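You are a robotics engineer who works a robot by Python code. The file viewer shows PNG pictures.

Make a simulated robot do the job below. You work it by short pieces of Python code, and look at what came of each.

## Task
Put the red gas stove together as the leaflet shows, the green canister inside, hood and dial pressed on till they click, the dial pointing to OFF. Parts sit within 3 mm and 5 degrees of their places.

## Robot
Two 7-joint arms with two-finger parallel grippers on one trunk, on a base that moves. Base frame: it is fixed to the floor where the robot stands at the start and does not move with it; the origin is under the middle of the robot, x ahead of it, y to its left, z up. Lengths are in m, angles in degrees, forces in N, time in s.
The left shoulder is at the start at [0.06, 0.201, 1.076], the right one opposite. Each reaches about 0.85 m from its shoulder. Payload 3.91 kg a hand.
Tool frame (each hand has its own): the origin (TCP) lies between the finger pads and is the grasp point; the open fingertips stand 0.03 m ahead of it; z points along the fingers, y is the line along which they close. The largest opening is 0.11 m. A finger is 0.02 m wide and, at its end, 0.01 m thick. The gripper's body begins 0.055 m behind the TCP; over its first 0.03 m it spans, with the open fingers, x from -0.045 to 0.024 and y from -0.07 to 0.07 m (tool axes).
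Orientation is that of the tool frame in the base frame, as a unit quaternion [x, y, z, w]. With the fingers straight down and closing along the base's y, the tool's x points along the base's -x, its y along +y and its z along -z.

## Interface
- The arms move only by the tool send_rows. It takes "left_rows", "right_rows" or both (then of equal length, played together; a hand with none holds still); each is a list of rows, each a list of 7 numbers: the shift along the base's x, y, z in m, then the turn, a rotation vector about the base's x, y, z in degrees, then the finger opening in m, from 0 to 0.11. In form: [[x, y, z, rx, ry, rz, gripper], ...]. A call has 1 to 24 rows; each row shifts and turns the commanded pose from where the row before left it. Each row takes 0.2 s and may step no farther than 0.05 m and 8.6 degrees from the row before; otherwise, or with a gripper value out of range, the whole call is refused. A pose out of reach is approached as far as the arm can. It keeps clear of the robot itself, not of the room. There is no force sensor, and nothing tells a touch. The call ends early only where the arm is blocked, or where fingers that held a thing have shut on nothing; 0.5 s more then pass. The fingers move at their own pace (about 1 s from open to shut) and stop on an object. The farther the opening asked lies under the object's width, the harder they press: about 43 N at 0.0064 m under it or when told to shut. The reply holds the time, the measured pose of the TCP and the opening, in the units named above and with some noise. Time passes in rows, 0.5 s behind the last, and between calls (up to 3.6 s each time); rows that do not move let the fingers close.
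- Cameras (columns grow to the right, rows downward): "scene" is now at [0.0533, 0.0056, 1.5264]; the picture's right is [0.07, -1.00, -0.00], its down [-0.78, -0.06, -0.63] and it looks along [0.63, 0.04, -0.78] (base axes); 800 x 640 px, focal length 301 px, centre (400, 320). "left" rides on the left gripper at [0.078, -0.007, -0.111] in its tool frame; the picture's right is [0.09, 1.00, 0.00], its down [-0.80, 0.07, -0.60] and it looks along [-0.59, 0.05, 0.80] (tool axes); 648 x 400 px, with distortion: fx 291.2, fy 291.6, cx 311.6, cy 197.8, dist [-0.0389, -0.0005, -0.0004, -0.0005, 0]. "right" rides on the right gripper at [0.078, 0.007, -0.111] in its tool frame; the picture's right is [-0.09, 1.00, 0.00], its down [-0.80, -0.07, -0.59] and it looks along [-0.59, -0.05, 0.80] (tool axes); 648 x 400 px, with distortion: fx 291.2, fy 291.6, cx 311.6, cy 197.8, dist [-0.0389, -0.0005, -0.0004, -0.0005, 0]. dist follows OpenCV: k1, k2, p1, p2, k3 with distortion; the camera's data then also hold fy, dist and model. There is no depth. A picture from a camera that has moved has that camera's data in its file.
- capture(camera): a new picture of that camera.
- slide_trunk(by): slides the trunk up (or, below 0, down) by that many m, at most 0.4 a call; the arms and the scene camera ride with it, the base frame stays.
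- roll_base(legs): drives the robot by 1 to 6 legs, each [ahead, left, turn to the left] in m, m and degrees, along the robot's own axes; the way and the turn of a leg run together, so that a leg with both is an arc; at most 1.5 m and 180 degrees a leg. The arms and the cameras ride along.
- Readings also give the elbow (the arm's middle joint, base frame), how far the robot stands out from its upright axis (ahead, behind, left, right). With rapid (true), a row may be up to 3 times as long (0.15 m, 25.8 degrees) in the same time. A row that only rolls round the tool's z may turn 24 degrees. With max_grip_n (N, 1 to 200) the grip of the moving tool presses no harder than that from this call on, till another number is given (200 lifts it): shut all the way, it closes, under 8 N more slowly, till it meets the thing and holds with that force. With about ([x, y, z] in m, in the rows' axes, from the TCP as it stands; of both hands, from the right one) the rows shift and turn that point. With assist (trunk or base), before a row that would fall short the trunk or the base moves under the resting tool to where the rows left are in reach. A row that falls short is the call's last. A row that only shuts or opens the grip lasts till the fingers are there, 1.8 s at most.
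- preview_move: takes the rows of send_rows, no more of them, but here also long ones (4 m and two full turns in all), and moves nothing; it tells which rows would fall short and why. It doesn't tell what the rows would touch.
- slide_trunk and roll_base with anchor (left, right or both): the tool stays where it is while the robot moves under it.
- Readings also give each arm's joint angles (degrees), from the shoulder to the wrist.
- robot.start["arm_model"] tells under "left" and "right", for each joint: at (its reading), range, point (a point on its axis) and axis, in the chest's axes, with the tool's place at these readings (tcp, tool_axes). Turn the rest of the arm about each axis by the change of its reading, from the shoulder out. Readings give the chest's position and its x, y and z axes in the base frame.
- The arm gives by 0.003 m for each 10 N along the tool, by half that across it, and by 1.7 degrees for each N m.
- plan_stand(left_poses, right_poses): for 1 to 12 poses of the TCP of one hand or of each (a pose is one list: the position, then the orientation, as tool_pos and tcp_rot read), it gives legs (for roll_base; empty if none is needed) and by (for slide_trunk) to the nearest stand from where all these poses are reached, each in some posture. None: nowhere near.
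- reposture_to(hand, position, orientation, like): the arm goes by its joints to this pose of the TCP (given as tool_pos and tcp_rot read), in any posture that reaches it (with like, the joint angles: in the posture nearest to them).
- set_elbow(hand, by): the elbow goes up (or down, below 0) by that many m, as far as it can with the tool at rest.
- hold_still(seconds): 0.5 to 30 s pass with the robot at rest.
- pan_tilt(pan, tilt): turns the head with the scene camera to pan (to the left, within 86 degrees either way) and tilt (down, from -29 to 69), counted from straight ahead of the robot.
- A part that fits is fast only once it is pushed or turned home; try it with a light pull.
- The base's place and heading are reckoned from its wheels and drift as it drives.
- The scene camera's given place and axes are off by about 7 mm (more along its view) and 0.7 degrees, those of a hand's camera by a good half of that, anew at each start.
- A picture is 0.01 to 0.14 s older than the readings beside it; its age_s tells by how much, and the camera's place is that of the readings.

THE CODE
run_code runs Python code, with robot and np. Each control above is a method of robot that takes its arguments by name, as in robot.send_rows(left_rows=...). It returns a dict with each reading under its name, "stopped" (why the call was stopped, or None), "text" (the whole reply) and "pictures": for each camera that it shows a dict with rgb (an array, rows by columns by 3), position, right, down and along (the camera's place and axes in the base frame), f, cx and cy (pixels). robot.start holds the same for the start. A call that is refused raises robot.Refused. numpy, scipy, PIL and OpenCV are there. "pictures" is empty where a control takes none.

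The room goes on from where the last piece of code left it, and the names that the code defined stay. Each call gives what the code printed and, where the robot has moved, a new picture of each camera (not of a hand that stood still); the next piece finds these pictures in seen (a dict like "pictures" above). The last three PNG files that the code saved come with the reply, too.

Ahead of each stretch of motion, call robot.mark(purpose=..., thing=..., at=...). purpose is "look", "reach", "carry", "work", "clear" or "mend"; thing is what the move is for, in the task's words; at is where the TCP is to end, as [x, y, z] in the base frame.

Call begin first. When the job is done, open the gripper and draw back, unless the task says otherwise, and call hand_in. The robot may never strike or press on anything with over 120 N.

Request:
begin()

```text
The code runs in /workdir/runs/start0.
time: 0.0
left_tool_pos: [0.464, 0.1639, 1.1461]
left_tcp_rot: [-0.001, 1.0, 0.0, -0.001]
left_finger_gap: 0.1096
left_joint angles: [-16.0, 20.5, 2.4, 82.5, -20.0, 84.0, 21.6]
left_elbow: [0.175, 0.2805, 1.3857]
right_tool_pos: [0.3951, -0.2048, 1.0765]
right_tcp_rot: [0.0, 1.0, 0.0, -0.001]
right_finger_gap: 0.1101
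right_joint angles: [-6.2, 10.3, 6.0, 105.8, -22.1, 69.7, 20.9]
right_elbow: [0.1183, -0.3085, 1.3904]
trunk travel left (down, up): [-0.52, 0.07]
robot x, y, heading: [0.0008, -0.0021, -0.1]
stands out: [0.513, 0.287, 0.351, 0.378]
chest position: [0.0008, -0.0006, 1.0757]
chest axes: [[1.0, 0.0, -0.0016], [0.0, 1.0, 0.0001], [0.0016, -0.0001, 1.0]]
head pan, tilt: [4.1, 51.1]
at 0 s; pictures: scene, right, left
```

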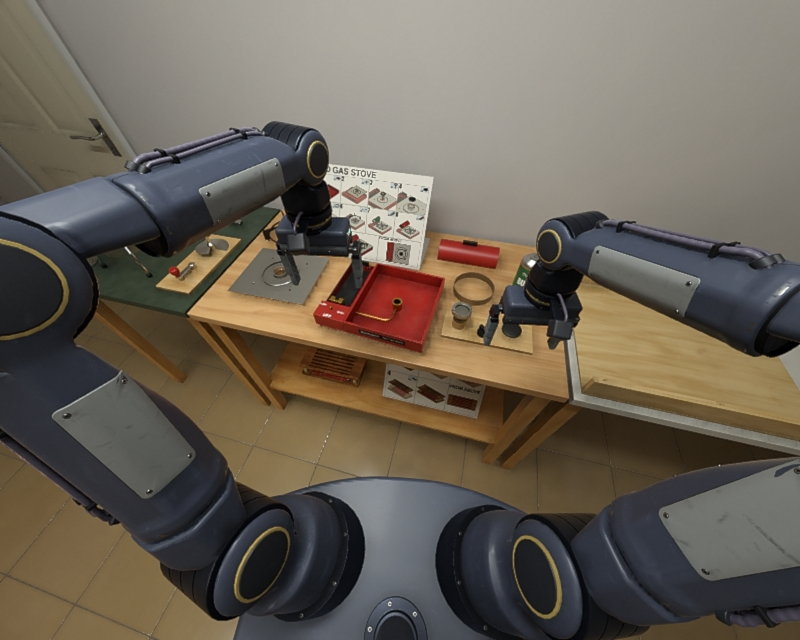

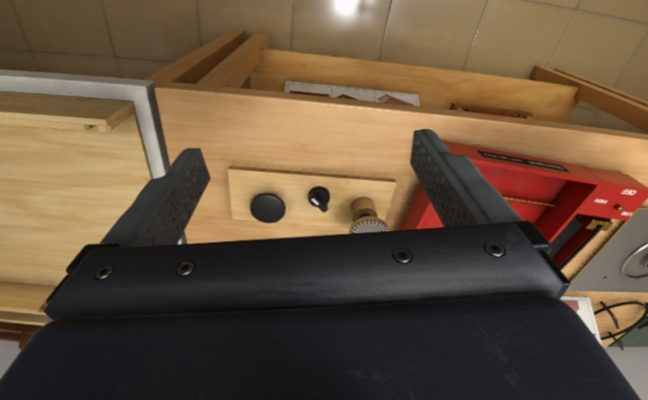

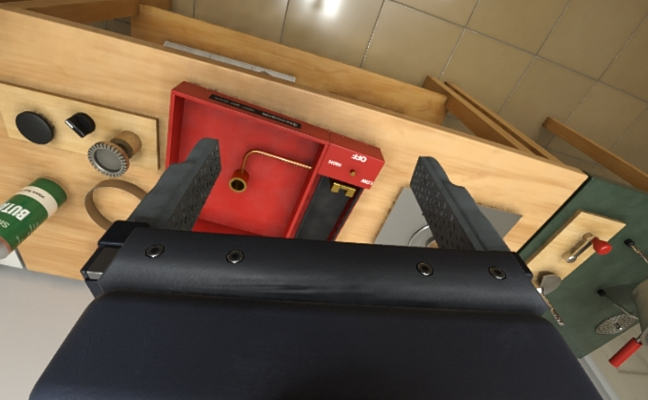

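```python
from PIL import Image
import cv2
print(robot.start.keys())
for k,v in robot.start['pictures'].items():
    print(k,{a:(b if a!='rgb' else b.shape) for a,b in v.items()})
print(robot.start['arm_model'])
def crop(img,x0,y0,x1,y1,s,name):
    im=Image.fromarray(np.asarray(img)[y0:y1,x0:x1].astype(np.uint8))
    im=im.resize((int((x1-x0)*s),int((y1-y0)*s)),Image.LANCZOS); im.save(name)
S0=robot.start['pictures']
crop(S0['scene']['rgb'],300,150,460,290,7,'a.png')
crop(S0['scene']['rgb'],130,200,580,420,3,'b.png')
crop(S0['left']['rgb'],0,50,648,330,2.2,'c.png')
```

```text
dict_keys(['stopped', 'text', 'time', 'left_tool_pos', 'left_tcp_rot', 'left_finger_gap', 'left_joint angles', 'left_elbow', 'right_tool_pos', 'right_tcp_rot', 'right_finger_gap', 'right_joint angles', 'right_elbow', 'trunk travel left (down, up)', 'robot x, y, heading', 'stands out', 'chest position', 'chest axes', 'head pan, tilt', 'pictures', 'arm_model'])
scene {'position': array([0.0533, 0.0056, 1.5264]), 'right': array([ 7.150e-02, -9.974e-01, -2.000e-04]), 'down': array([-0.7773, -0.0556, -0.6267]), 'along': array([ 0.6251,  0.045 , -0.7793]), 'f': 300.6, 'cx': 400.0, 'cy': 320.0, 'age_s': 0.053, 'rgb': (640, 800, 3)}
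right {'position': array([ 0.3186, -0.1988,  1.1893]), 'right': array([8.89e-02, 9.96e-01, 4.00e-04]), 'down': array([ 0.8012, -0.0718,  0.594 ]), 'along': array([ 0.5918, -0.0525, -0.8044]), 'f': 291.2, 'cx': 311.6, 'cy': 197.8, 'fy': 291.6, 'dist': array([-0.0389, -0.0005, -0.0004, -0.0005,  0.    ]), 'model': 'radial', 'age_s': 0.053, 'rgb': (400, 648, 3)}
left {'position': array([0.3864, 0.1566, 1.2571]), 'right': array([-8.660e-02,  9.962e-01, -2.000e-04]), 'down': array([0.8014, 0.0699, 0.594 ]), 'along': array([ 0.5917,  0.0512, -0.8045]), 'f': 291.2, 'cx': 311.6, 'cy': 197.8, 'fy': 291.6, 'dist': array([-0.0389, -0.0005, -0.0004, -0.0005,  0.    ]), 'model': 'radial', 'age_s': 0.044, 'rgb': (400, 648, 3)}
{'left': {'at': [-16.02, 20.48, 2.36, 82.47, -19.96, 83.96, 21.6], 'range': [[-129.0, 129.0], [-84.0, 118.0], [-147.0, 147.0], [2.0, 152.0], [-164.0, 164.0], [-115.0, 115.0], [-172.0, 172.0]], 'point': [[0.0585, 0.1463, -0.1509], [0.0583, 0.2015, 0.0003], [0.0922, 0.2249, 0.0929], [0.1715, 0.2795, 0.3091], [0.2638, 0.2429, 0.2988], [0.46, 0.1653, 0.2769], [0.4602, 0.1653, 0.2069]], 'axis': [[-0.0015, 0.343, 0.9393], [0.2766, 0.9028, -0.3292], [-0.3349, -0.2306, -0.9136], [0.3134, 0.8871, -0.3388], [-0.9249, 0.3661, 0.1031], [0.3681, 0.9298, 0.0007], [-0.0022, 0.0001, 1.0]], 'slides': [False, False, False, False, False, False, False], 'tcp': [0.4605, 0.1652, 0.0719], 'tool_axes': [[-1.0, 0.0, -0.0022], [0.0, 1.0, -0.0001], [0.0022, -0.0001, -1.0]]}, 'right': {'at': [-6.17, 10.34, 5.99, 105.83, -22.09, 69.71, 20.9], 'range': [[-129.0, 129.0], [-84.0, 118.0], [-147.0, 147.0], [2.0, 152.0], [-164.0, 164.0], [-115.0, 115.0], [-172.0, 172.0]], 'point': [[0.0585, -0.1461, -0.1508], [0.0583, -0.2013, 0.0003], [0.0762, -0.2336, 0.0948], [0.1181, -0.3091, 0.315], [0.2056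, -0.2757, 0.2806], [0.3917, -0.2047, 0.2075], [0.3918, -0.2047, 0.1375]], 'axis': [[0.0015, 0.3428, -0.9394], [-0.1081, 0.934, 0.3406], [0.1769, -0.3191, 0.9311], [-0.2096, 0.9121, 0.3524], [0.877, 0.3348, -0.3448], [-0.3569, 0.9341, -0.0007], [0.0022, 0.0001, -1.0]], 'slides': [False, False, False, False, False, False, False], 'tcp': [0.3921, -0.2047, 0.0025], 'tool_axes': [[-1.0, -0.0001, -0.0022], [-0.0001, 1.0, 0.0001], [0.0022, 0.0001, -1.0]]}}
at 0 s; pictures: a.png, b.png, c.png
```

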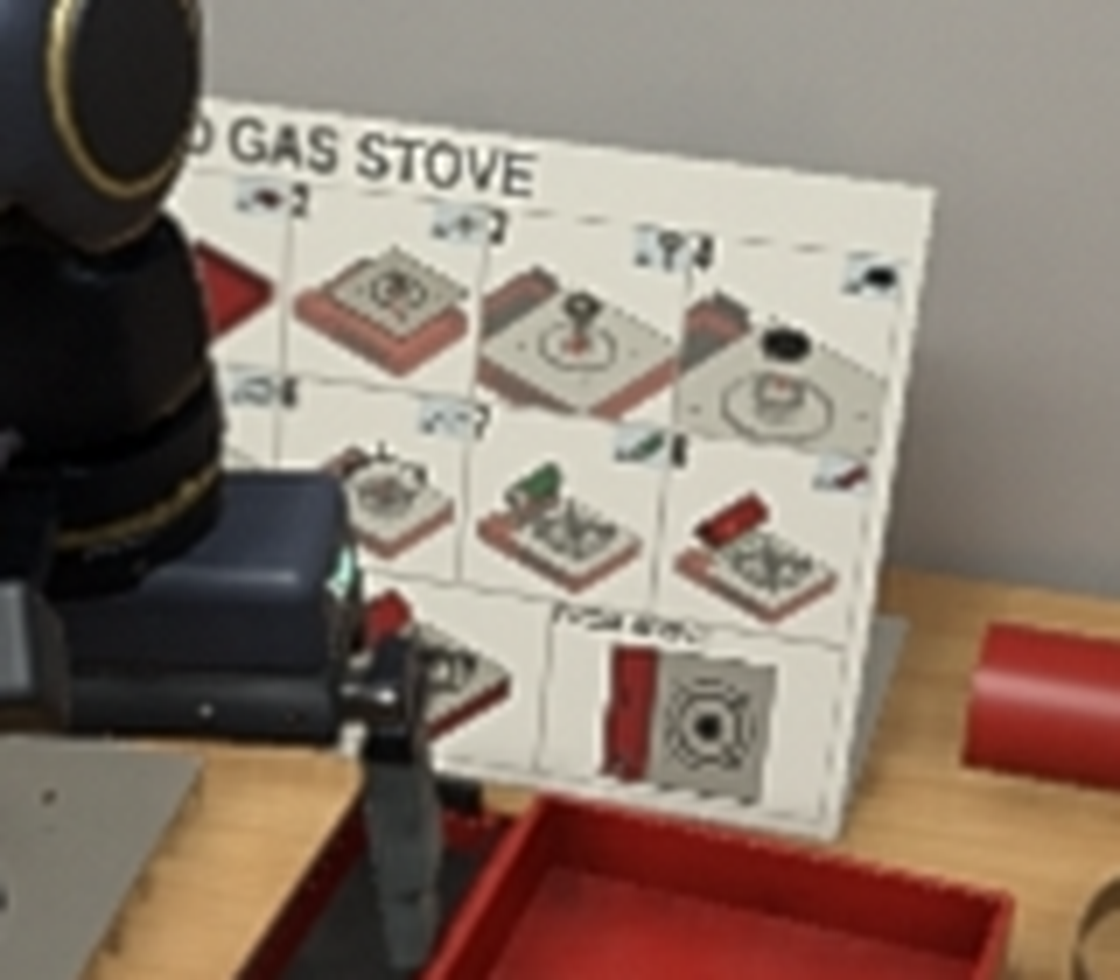

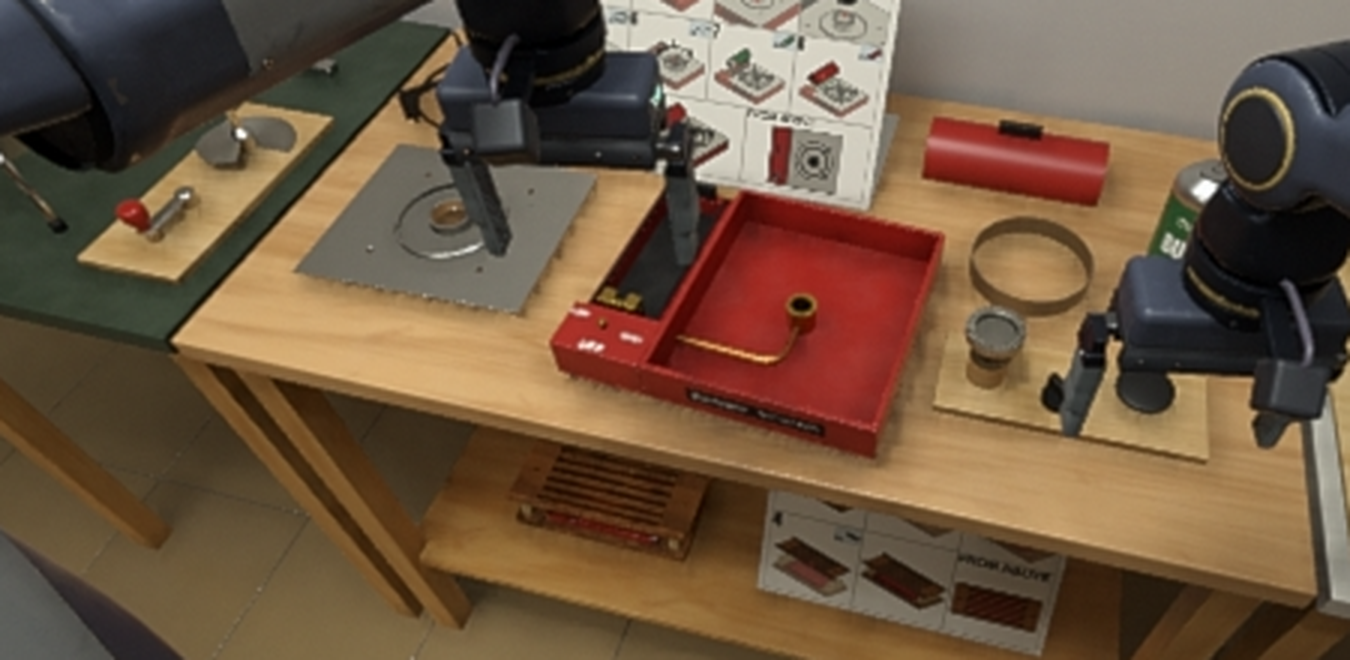

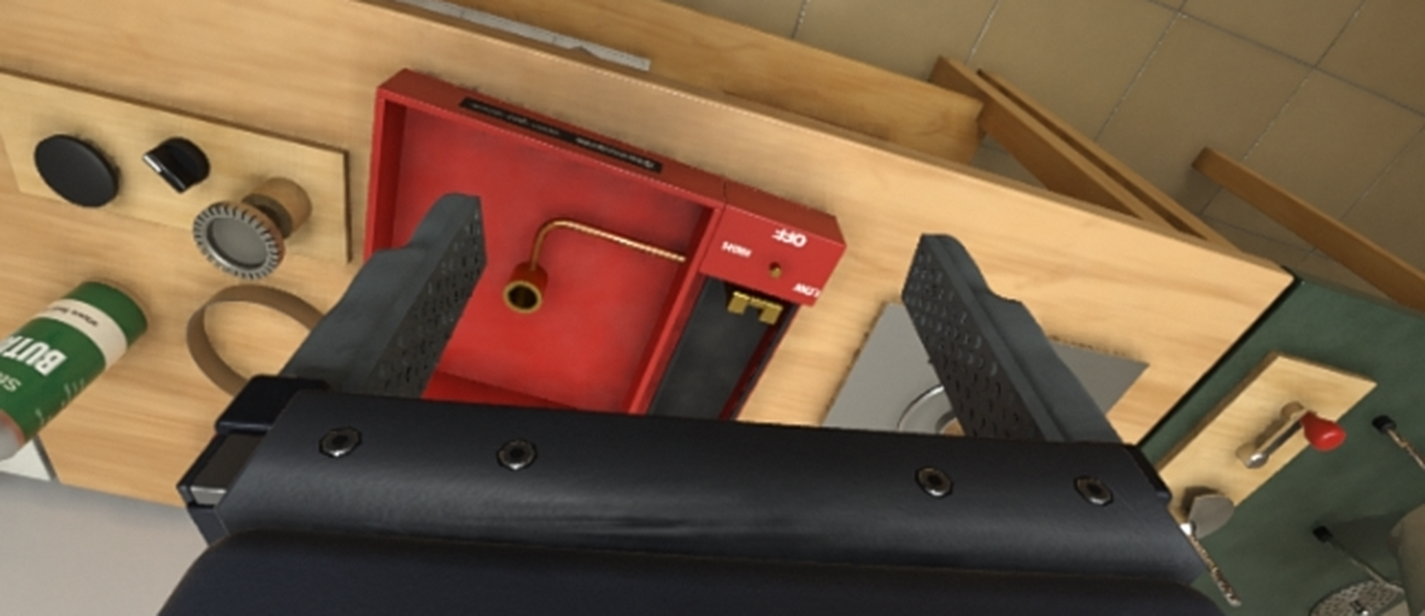

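```python
from scipy.spatial.transform import Rotation as Rot
from scipy.optimize import least_squares
np.set_printoptions(precision=4,suppress=True,linewidth=160)
def Kd(c):
    K=np.array([[c['f'],0,c['cx']],[0,c.get('fy',c['f']),c['cy']],[0,0,1.]])
    return K,np.array(c.get('dist',np.zeros(5)),float)
def Rc(c):
    M=np.stack([c['right'],c['down'],c['along']],1).astype(float)
    u,s,vt=np.linalg.svd(M); return u@vt
def ray(c,uv):
    K,d=Kd(c)
    p=cv2.undistortPoints(np.array([[uv]],float),K,d)[0,0]
    v=Rc(c)@np.array([p[0],p[1],1.]); return np.array(c['position'],float),v/np.linalg.norm(v)
def proj(c,P):
    K,d=Kd(c); P=np.atleast_2d(np.array(P,float))
    Q=(P-c['position'])@Rc(c)
    uv,_=cv2.projectPoints(Q,np.zeros(3),np.zeros(3),K,d); return uv[:,0]
def onz(c,uv,z):
    o,v=ray(c,uv); return o+v*(z-o[2])/v[2]
def tri(obs):
    A=np.zeros((3,3));b=np.zeros(3)
    for c,uv in obs:
        o,v=ray(c,uv);M=np.eye(3)-np.outer(v,v);A+=M;b+=M@o
    P=np.linalg.solve(A,b)
    return P,[np.round(proj(c,P)[0]-uv,1) for c,uv in obs]
s,l,r=S0['scene'],S0['left'],S0['right']
print('socket',tri([(s,(397,301.7)),(l,(237.3,183.8))]))
print('spindle',tri([(s,(331,307.5)),(l,(352.5,173))]))
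print('table FL',tri([(s,(187,314)),(l,(587,174))]))
print('table FR',tri([(s,(568,398)),(r,(155,86))]))
print('board FL',tri([(s,(441.5,335.5)),(l,(157.5,119)),(r,(395,181))]))
print('board FR',tri([(s,(532,352)),(r,(228,169))]))
print('cap',tri([(s,(511.7,330)),(l,(34,128)),(r,(267,208))]))
print('burner',tri([(s,(462,309.5)),(l,(108,159))]))
print('dial',tri([(r,(319,198)),(l,(80,124))]))
print('tray FL',tri([(s,(228.5,290)),(l,(522,215))]))
crop(S0['right']['rgb'],200,100,648,300,3,'c.png')
```

```text
socket (array([0.6618, 0.0578, 0.8566]), [array([ 0.2, -0.3]), array([ 0.4, -0.6])])
spindle (array([0.6185, 0.2449, 0.8652]), [array([ 1.3, -0.6]), array([ 2.3, -1.1])])
table FL (array([0.6446, 0.7603, 0.756 ]), [array([0.3, 0.4]), array([0.5, 0.6])])
table FR (array([ 0.3994, -0.3928,  0.825 ]), [array([ 2.4, -0.2]), array([ 4.6, -0.8])])
board FL (array([ 0.5893, -0.0839,  0.7923]), [array([1. , 0.6]), array([0.7, 0.9]), array([1.4, 0.1])])
board FR (array([ 0.5473, -0.3464,  0.7915]), [array([2.2, 1.4]), array([4.1, 2.1])])
cap (array([ 0.6143, -0.2948,  0.8069]), [array([2.1, 0.6]), array([0.6, 1. ]), array([ 3.2, -0.3])])
burner (array([ 0.6198, -0.129 ,  0.8808]), [array([-0.2,  0.5]), array([-0.5,  0.9])])
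dial (array([ 0.6008, -0.2115,  0.8063]), [array([ 0.1, -0.5]), array([-0.2,  0.5])])
tray FL (array([0.7534, 0.661 , 0.7679]), [array([0.1, 0.1]), array([0.1, 0.1])])
at 0 s; pictures: c.png
```

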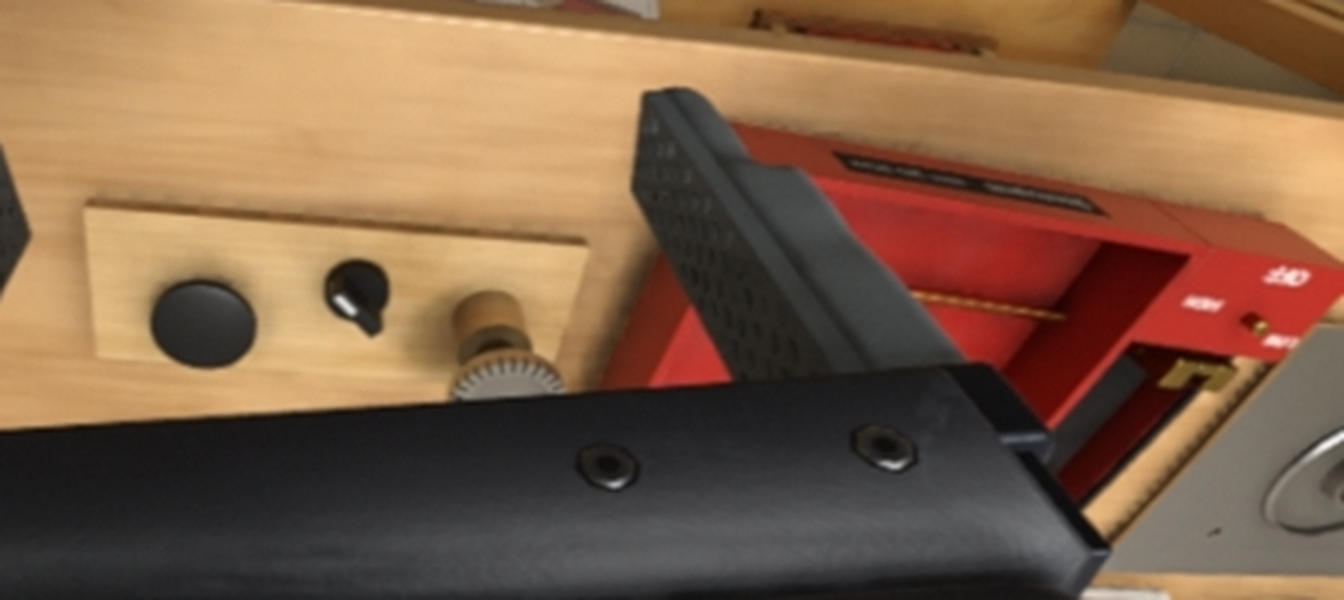

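```python
def ortho(c,z,x0,x1,y0,y1,res,name,grid=0.05,img=None):
    # up = +x, left = +y
    H=int(round((x1-x0)/res));W=int(round((y1-y0)/res))
    X,Y=np.meshgrid(x1-np.arange(H)*res,y1-np.arange(W)*res,indexing='ij')
    P=np.stack([X,Y,np.full_like(X,z)],-1).reshape(-1,3)
    uv=fproj(c,P).reshape(H,W,2).astype(np.float32)
    im=cv2.remap(np.asarray(c['rgb'] if img is None else img).astype(np.uint8),uv[...,0],uv[...,1],cv2.INTER_CUBIC)
    if grid:
        ov=im.copy()
        for x in np.arange(np.ceil(x0/grid)*grid,x1,grid):
            i=int(round((x1-x)/res));cv2.line(ov,(0,i),(W,i),(0,255,255),1);cv2.putText(im,'%.3f'%x,(2,i-2),0,0.4,(0,0,255),1);cv2.putText(ov,'%.3f'%x,(2,i-2),0,0.4,(0,0,255),1)
        for y in np.arange(np.ceil(y0/grid)*grid,y1,grid):
            j=int(round((y1-y)/res));cv2.line(ov,(j,0),(j,H),(0,255,255),1);cv2.putText(im,'%.3f'%y,(j+2,12),0,0.4,(0,0,255),1);cv2.putText(ov,'%.3f'%y,(j+2,12),0,0.4,(0,0,255),1)
        im=cv2.addWeighted(im,0.7,ov,0.3,0)
    if name: Image.fromarray(im).save(name)
    return im
def fproj(c,P):
    K,d=Kd(c);Q=(np.atleast_2d(P)-c['position'])@Rc(c)
    z=np.where(Q[:,2]>1e-3,Q[:,2],1e-3)
    x=np.clip(Q[:,0]/z,-2.2,2.2);y=np.clip(Q[:,1]/z,-1.6,1.6);r2=x*x+y*y
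    k=1+d[0]*r2+d[1]*r2*r2
    xd=x*k+2*d[2]*x*y+d[3]*(r2+2*x*x);yd=y*k+d[2]*(r2+2*y*y)+2*d[3]*x*y
    return np.stack([K[0,0]*xd+K[0,2],K[1,1]*yd+K[1,2]],-1)
def avg(cam,n=6):
    L=[robot.capture(camera=cam) for i in range(n)]
    cs=[x['pictures'][cam] for x in L]
    c=dict(cs[-1])
    c['rgb']=np.round(np.mean([x['rgb'].astype(float) for x in cs],0)).astype(np.uint8)
    for k in ['position','right','down','along']: c[k]=np.mean([x[k] for x in cs],0)
    c['rd']=L
    return c
t=robot.capture(camera='scene');print(t['text'],t.keys())
t=robot.capture(camera='scene');print(t['text'],t['pictures']['scene']['position'],t['pictures']['scene']['along'])
ortho(s,0.785,0.35,1.35,-0.6,1.0,0.001,'a.png',0.1);
```

```text
taken dict_keys(['stopped', 'text', 'taken', 'pictures'])
taken [0.0533 0.0056 1.5264] [ 0.6251  0.045  -0.7793]
at 0 s; pictures: a.png
```

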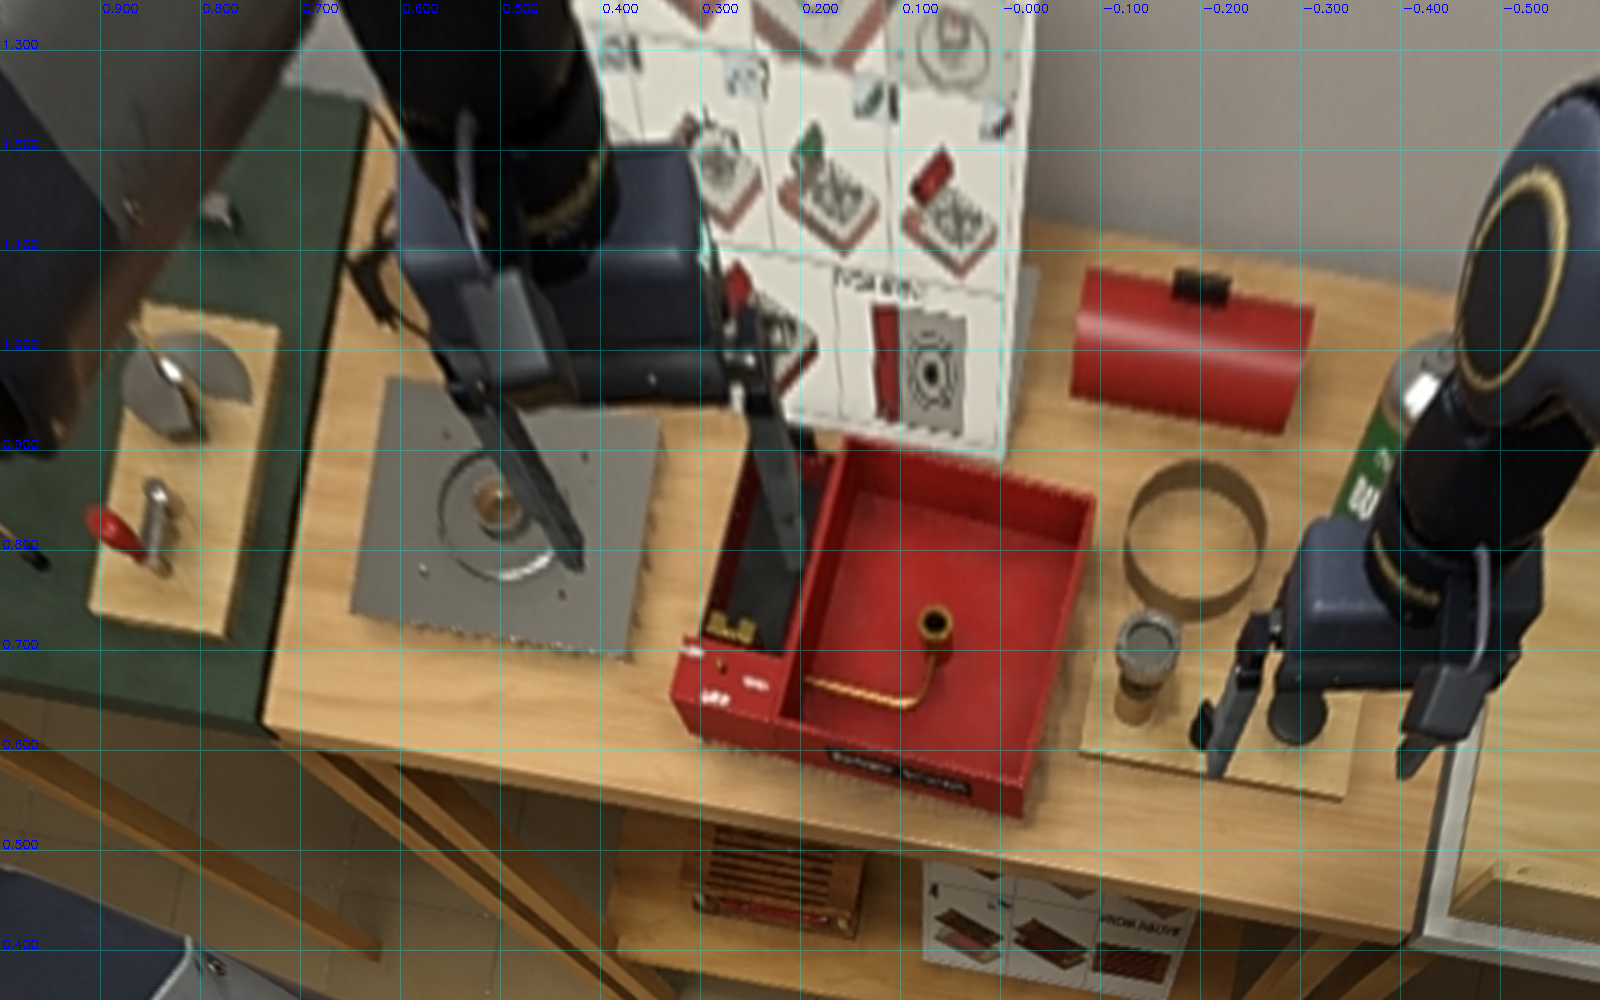

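```python
def gcrop(c,x0,y0,x1,y1,s,name,step=10,pts=None,lines=None,gamma=1.0):
    img=np.asarray(c['rgb'] if isinstance(c,dict) else c).astype(np.uint8)
    if gamma!=1: img=(255*(img/255.)**gamma).astype(np.uint8)
    im=cv2.resize(img[y0:y1,x0:x1],None,fx=s,fy=s,interpolation=cv2.INTER_CUBIC)
    T=lambda u,v:(int(round(((u-x0+0.5)*s-0.5)*8)),int(round(((v-y0+0.5)*s-0.5)*8)))
    if step:
        for u in range((x0//step+1)*step,x1,step):
            j=T(u,0)[0]//8;cv2.line(im,(j,0),(j,8),(0,255,255),1);cv2.putText(im,str(u),(j-12,20),0,0.4,(0,255,255),1)
            for v in range((y0//step+1)*step,y1,step):
                cv2.circle(im,T(u,v),8,(0,255,255),-1,shift=3)
        for v in range((y0//step+1)*step,y1,step):
            i=T(0,v)[1]//8;cv2.line(im,(0,i),(8,i),(0,255,255),1);cv2.putText(im,str(v),(10,i+4),0,0.4,(0,255,255),1)
    if pts is not None:
        for u,v in fproj(c,np.array(pts,float)): cv2.circle(im,T(u,v),24,(0,255,0),1,cv2.LINE_AA,3)
    if lines is not None:
        for L in lines:
            q=np.array([T(u,v) for u,v in fproj(c,np.array(L,float))],np.int32)
            cv2.polylines(im,[q],False,(0,255,0),1,cv2.LINE_AA,3)
    if name: Image.fromarray(im).save(name)
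    return im
s=avg('scene');l=avg('left');r=avg('right')
print(np.std([x['pictures']['scene']['rgb'].astype(float) for x in s['rd']],0).mean())
print([x['pictures']['left']['position'] for x in l['rd']])
print('shelf FR',tri([(s,(494,440)),(r,(263,49))]))
print('shelf FL',tri([(s,(271,386)),(l,(447,97)),(r,(578,88))]))
print('legs',onz(s,(280,408),0),onz(s,(487,462),0))
print(robot.plan_stand(right_poses=[[0.97,-0.18,0.85,0,1,0,0]])['text'])
print(robot.plan_stand(left_poses=[[1.05,0.55,0.82,0,1,0,0]])['text'])
print(robot.plan_stand(left_poses=[[0.83,0.5,0.82,0,1,0,0],[0.66,0.06,0.9,0,1,0,0]])['text'])
gcrop(s,210,200,350,320,8,'a.png')
gcrop(r,528,200,648,380,6,'b.png')
gcrop(s,420,225,560,365,7,'c.png')
```

```text
0.6629574763117477
[array([0.3864, 0.1566, 1.2571]), array([0.3864, 0.1566, 1.2571]), array([0.3864, 0.1566, 1.2571]), array([0.3864, 0.1566, 1.2571]), array([0.3864, 0.1566, 1.2571]), array([0.3864, 0.1566, 1.2571])]
shelf FR (array([ 0.451 , -0.3411,  0.305 ]), [array([1. , 0.7]), array([1.5, 0.8])])
shelf FL (array([0.6571, 0.6618, 0.2254]), [array([-0.3, -0.5]), array([ 0.3, -1.3]), array([-0.8,  0.7])])
legs [0.6384 0.6825 0.    ] [ 0.4487 -0.3776  0.    ]
legs: [[0.225, 0.075, 0.0], [0.0, 0.0, 60.0]]
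by: 0.0
legs: [[0.3, 0.45, 0.0], [0.0, 0.0, -60.0]]
by: 0.0
legs: [[0.225, 0.15, 0.0], [0.0, 0.0, -15.0]]
by: 0.0
at 0 s; pictures: scene, a.png, b.png, c.png
```

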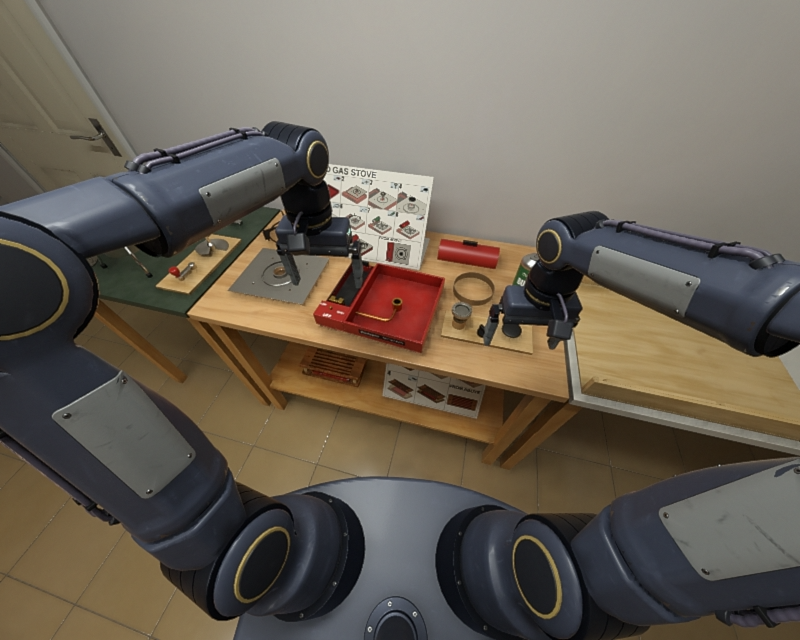

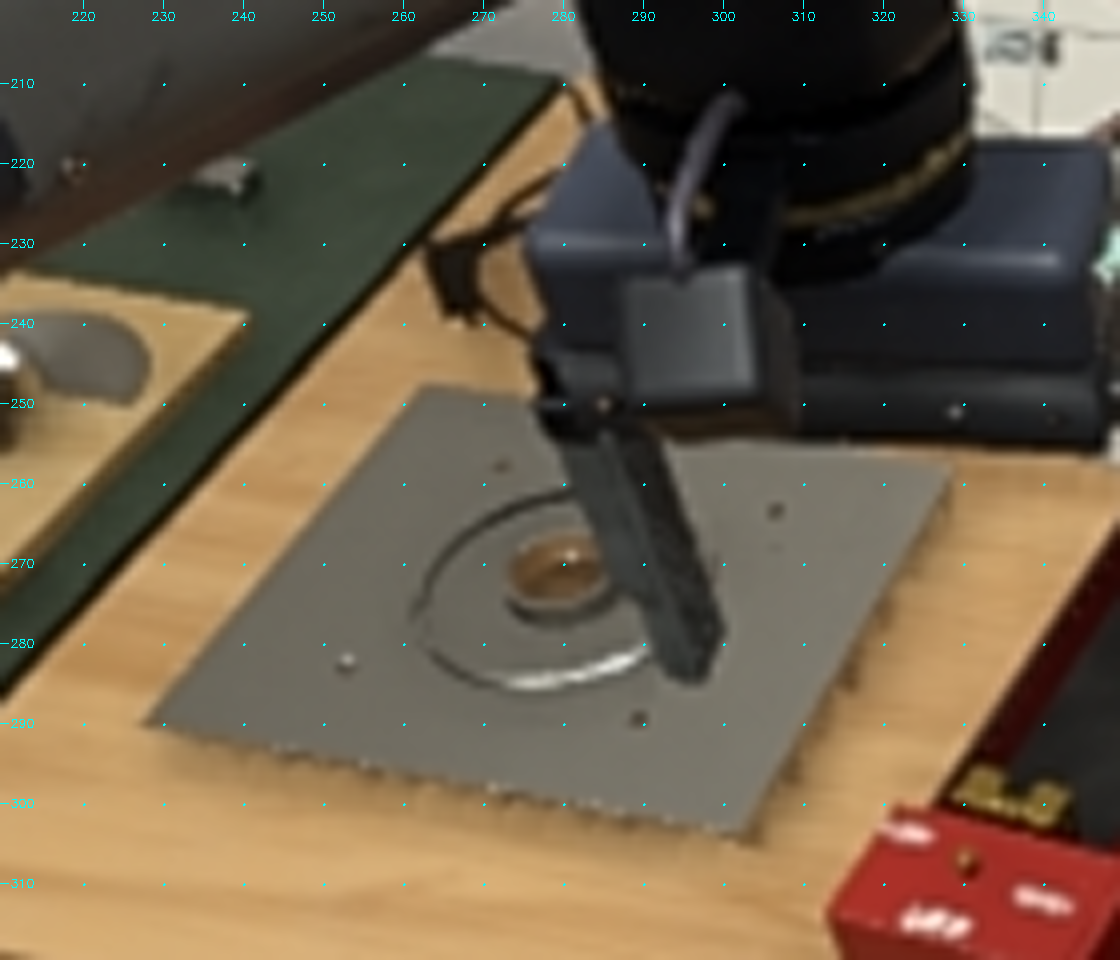

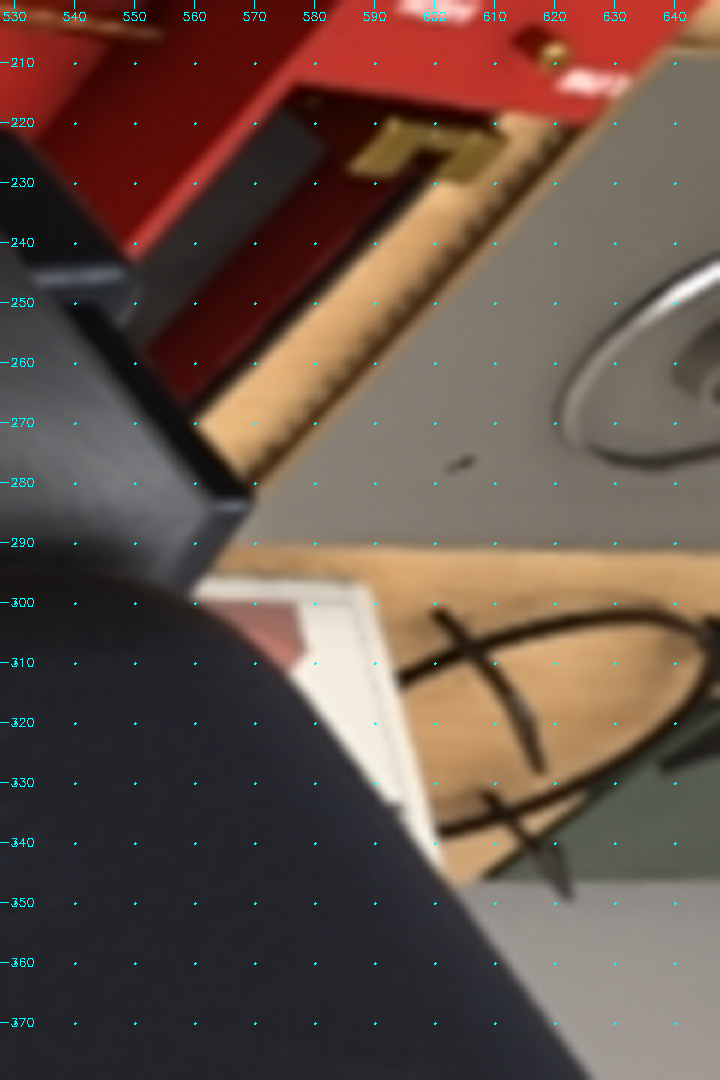

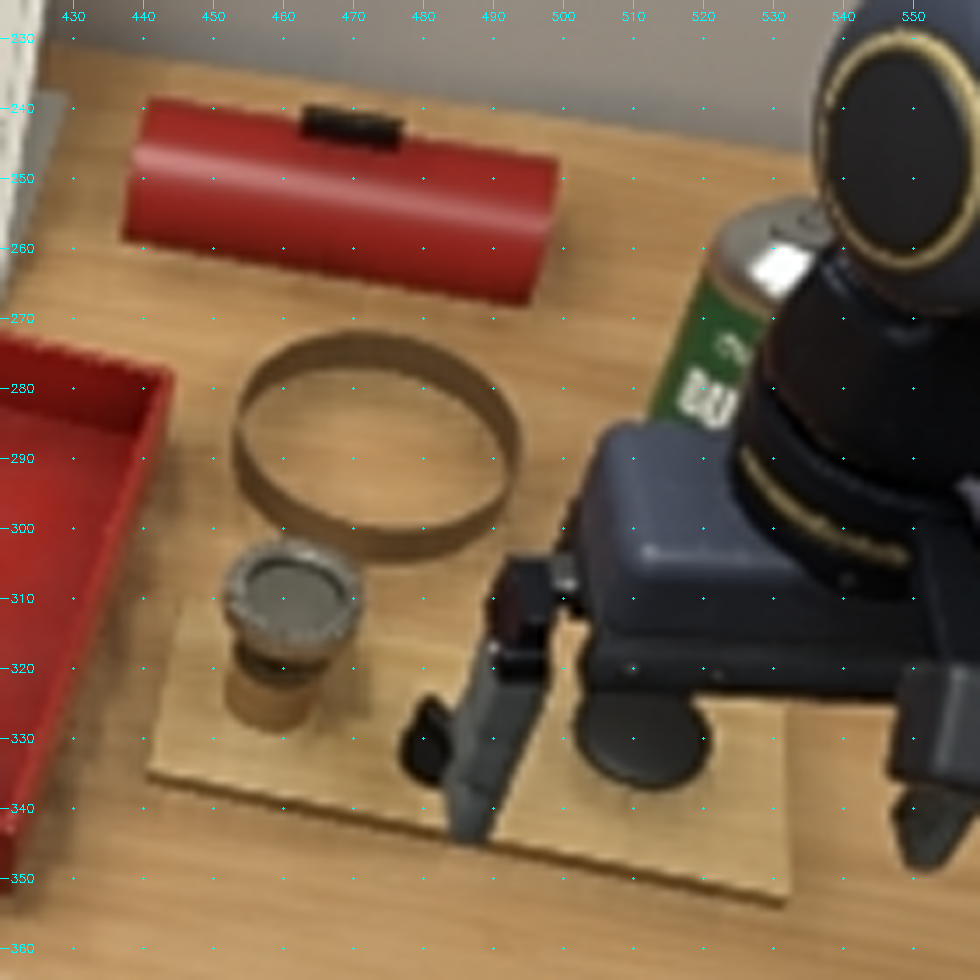

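```python
import pickle,copy
TH=np.radians(-10.3)
U=np.array([np.cos(TH),np.sin(TH),0]);V=np.array([-np.sin(TH),np.cos(TH),0]);Z=np.array([0,0,1.])
VIEWS={}
def strip(d): return {k:v for k,v in d.items() if k not in('pictures','arm_model')}
LAST=strip(robot.start); STAND=0
def snap(cam,name,n=4):
    c=avg(cam,n);c.pop('rd');c['state']=copy.deepcopy(LAST);c['cam']=cam;c['stand']=STAND
    VIEWS[name]=c;return c
snap('scene','s0');snap('left','l0');snap('right','r0')
def upd(res,show=True):
    global LAST
    LAST={**LAST,**strip(res)}
    if show: print(res['text'])
    return res
def leg_to(x,y,h):
    x0,y0,h0=LAST['robot x, y, heading']
    th=np.radians(h-h0);d=np.array([x-x0,y-y0])
    a=-(np.radians(h0)+th/2)
    d=np.array([[np.cos(a),-np.sin(a)],[np.sin(a),np.cos(a)]])@d
    if abs(th)>1e-4: d*= (th/2)/np.sin(th/2)
    return [float(d[0]),float(d[1]),float(h-h0)]
p=0.18*U+0.25*V
lg=leg_to(p[0],p[1],-10.3);print(lg)
robot.mark(purpose='reach',thing='drip tray of the red gas stove',at=[0.71,0.29,1.146])
res=upd(robot.roll_base(legs=[lg]));STAND=1
snap('scene','s1');snap('left','l1');snap('right','r1');
```

```text
[0.2007889701856032, 0.2353387897587506, -10.200000000000001]
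time: 2.4
left_tool_pos: [0.7004, 0.295, 1.1458]
left_tcp_rot: [0.086, 0.996, 0.0, -0.001]
left_finger_gap: 0.1096
left_joint angles: [-16.0, 20.5, 2.4, 82.4, -19.9, 84.1, 21.6]
left_elbow: [0.4336, 0.4552, 1.3841]
right_tool_pos: [0.5705, -0.0579, 1.0769]
right_tcp_rot: [0.086, 0.996, 0.001, -0.002]
right_finger_gap: 0.1101
right_joint angles: [-6.2, 10.4, 6.0, 105.7, -22.1, 69.8, 20.8]
right_elbow: [0.2807, -0.1112, 1.391]
trunk travel left (down, up): [-0.52, 0.07]
robot x, y, heading: [0.2188, 0.2119, -9.8]
stands out: [0.513, 0.287, 0.351, 0.378]
chest position: [0.2172, 0.2109, 1.0759]
chest axes: [[0.9851, -0.1718, -0.0018], [0.1718, 0.9851, 0.0], [0.0018, -0.0003, 1.0]]
head pan, tilt: [4.1, 51.1]
at 2 s; pictures: scene, right, left
```

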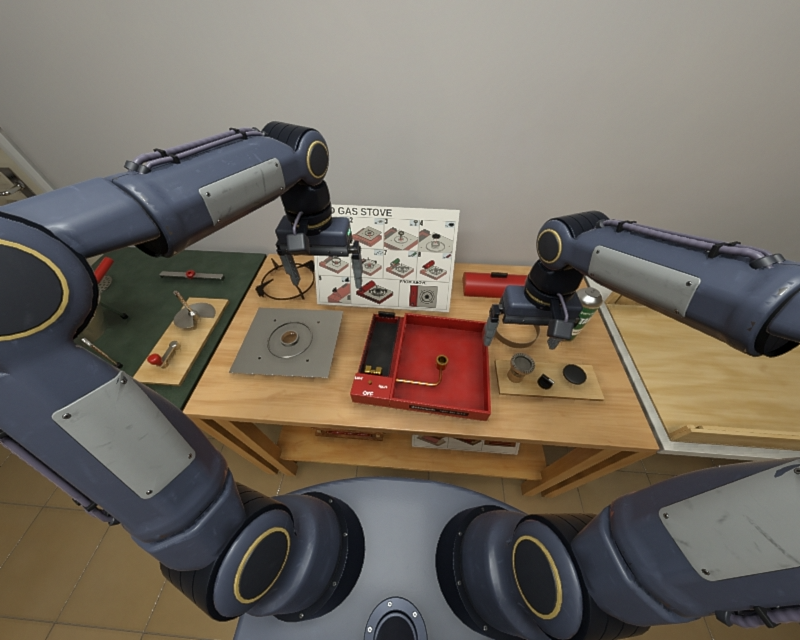

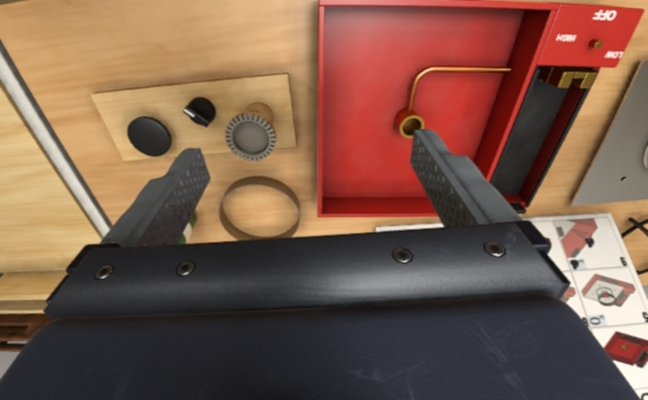

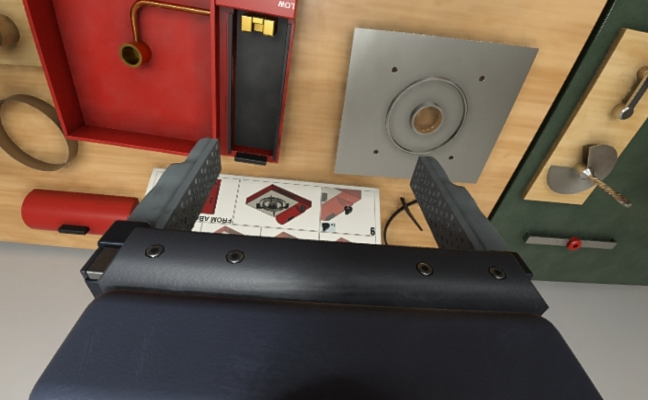

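```python
s,l,r=VIEWS['s1'],VIEWS['l1'],VIEWS['r1']
gcrop(s,305,200,470,320,8,'a.png',step=0)
gcrop(l,320,15,550,250,5,'b.png',step=20)
gcrop(l,200,0,320,175,7,'c.png',step=20)
```

```text
at 2 s; pictures: a.png, b.png, c.png
```

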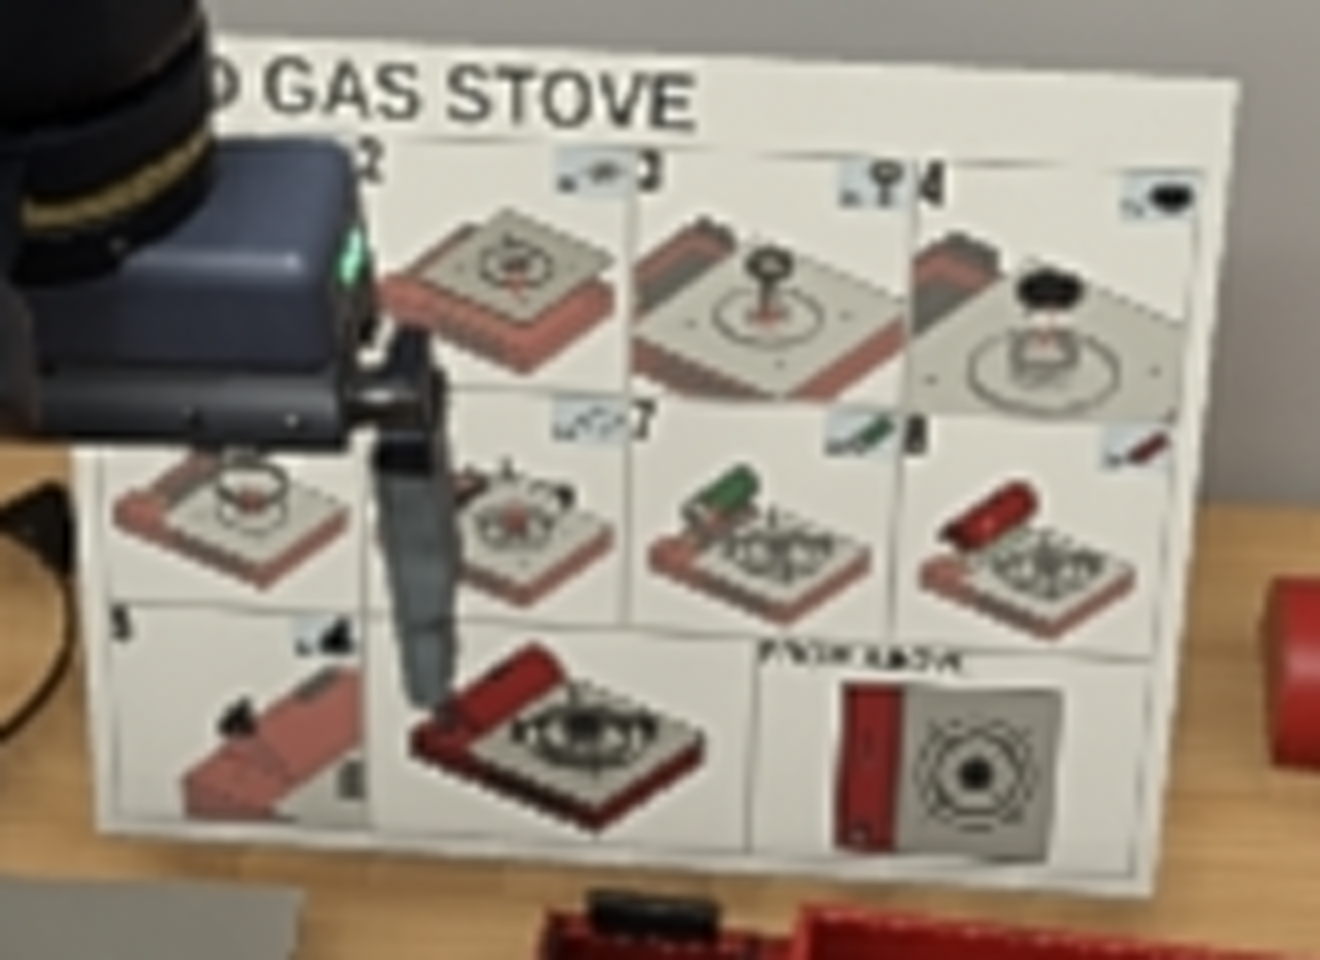

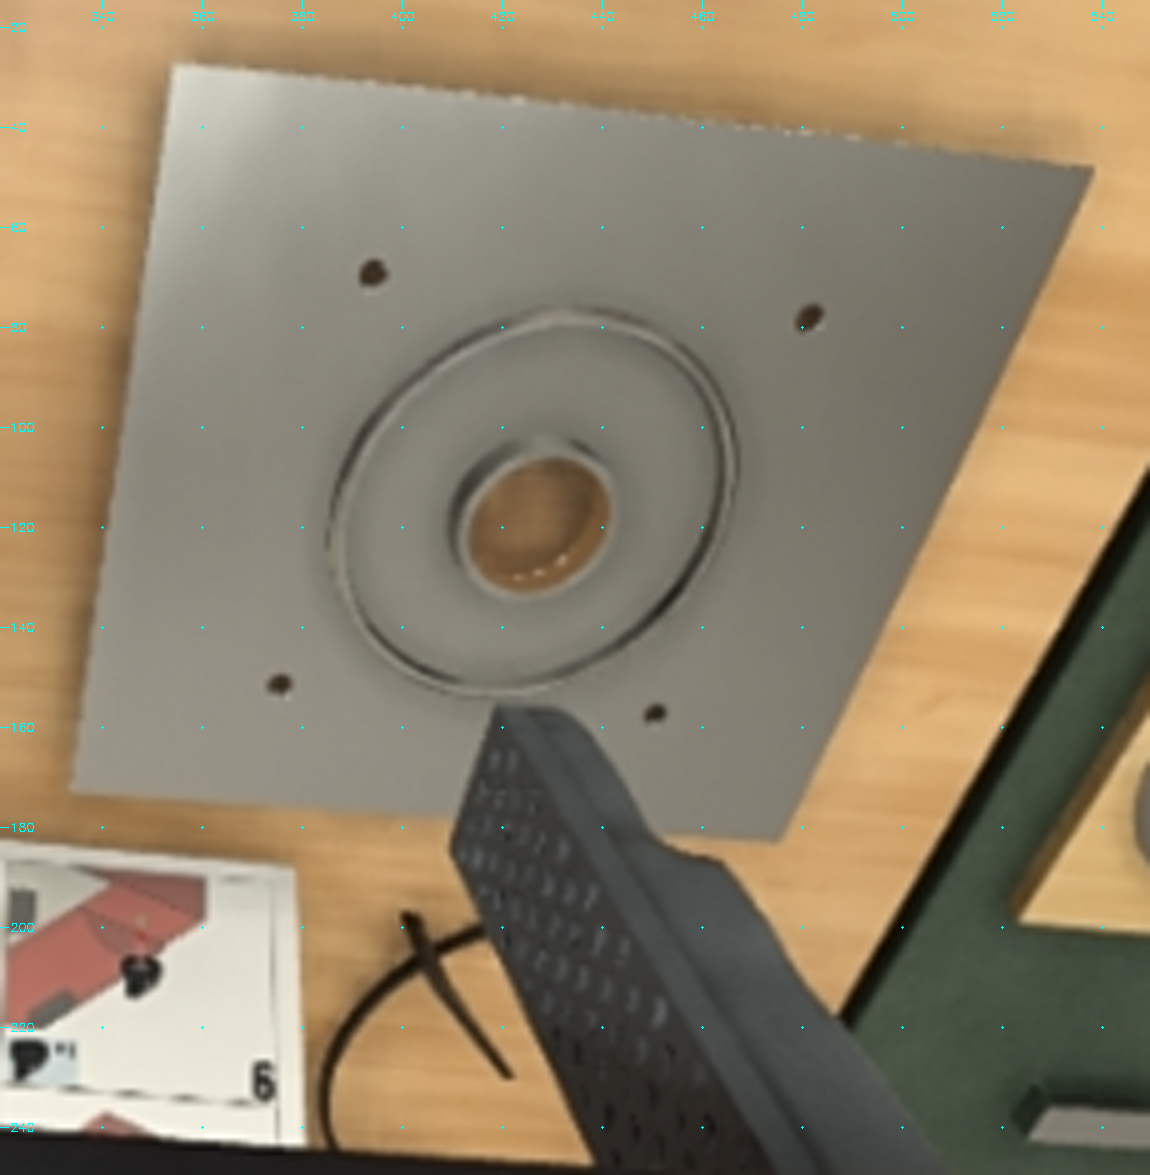

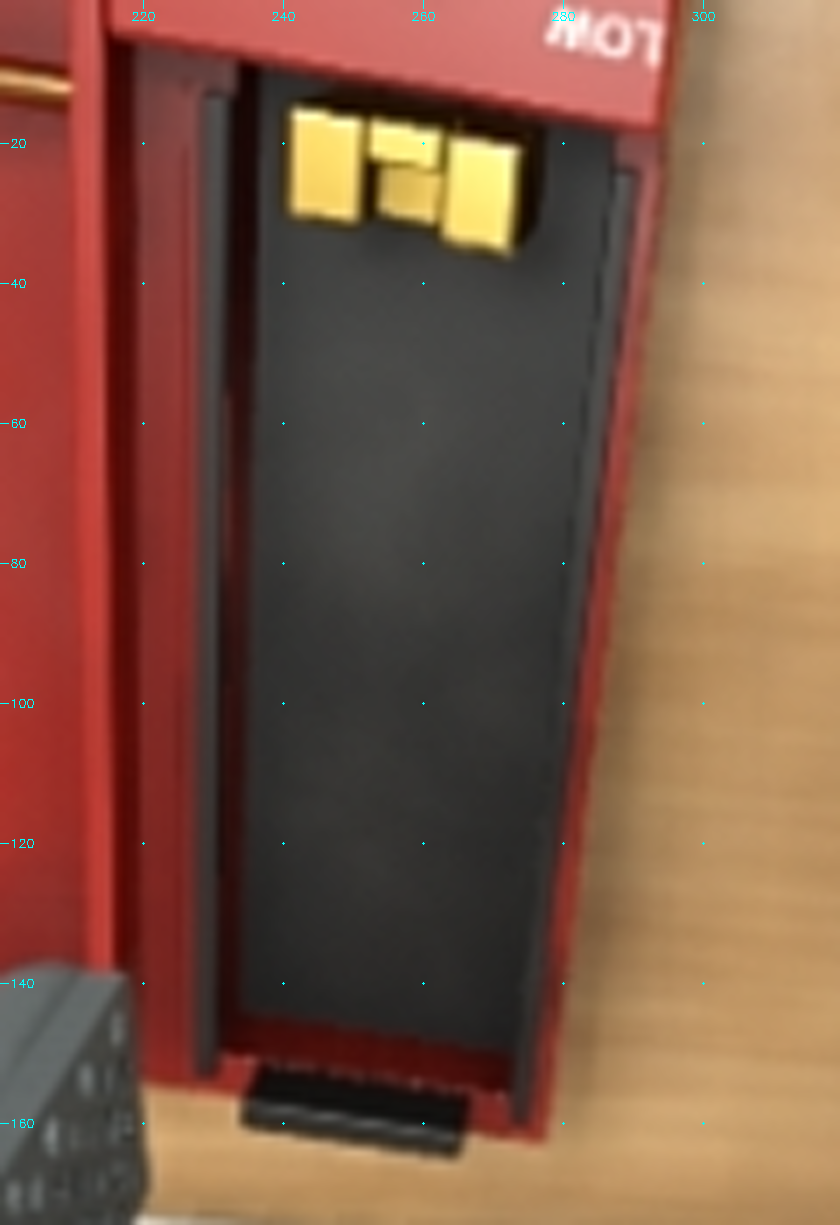

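```python
gcrop(s,220,250,510,430,5,'a.png',step=20)
gcrop(r,300,0,648,230,4,'b.png',step=20)
gcrop(r,80,60,320,250,6,'c.png',step=20)
```

```text
at 2 s; pictures: a.png, b.png, c.png
```

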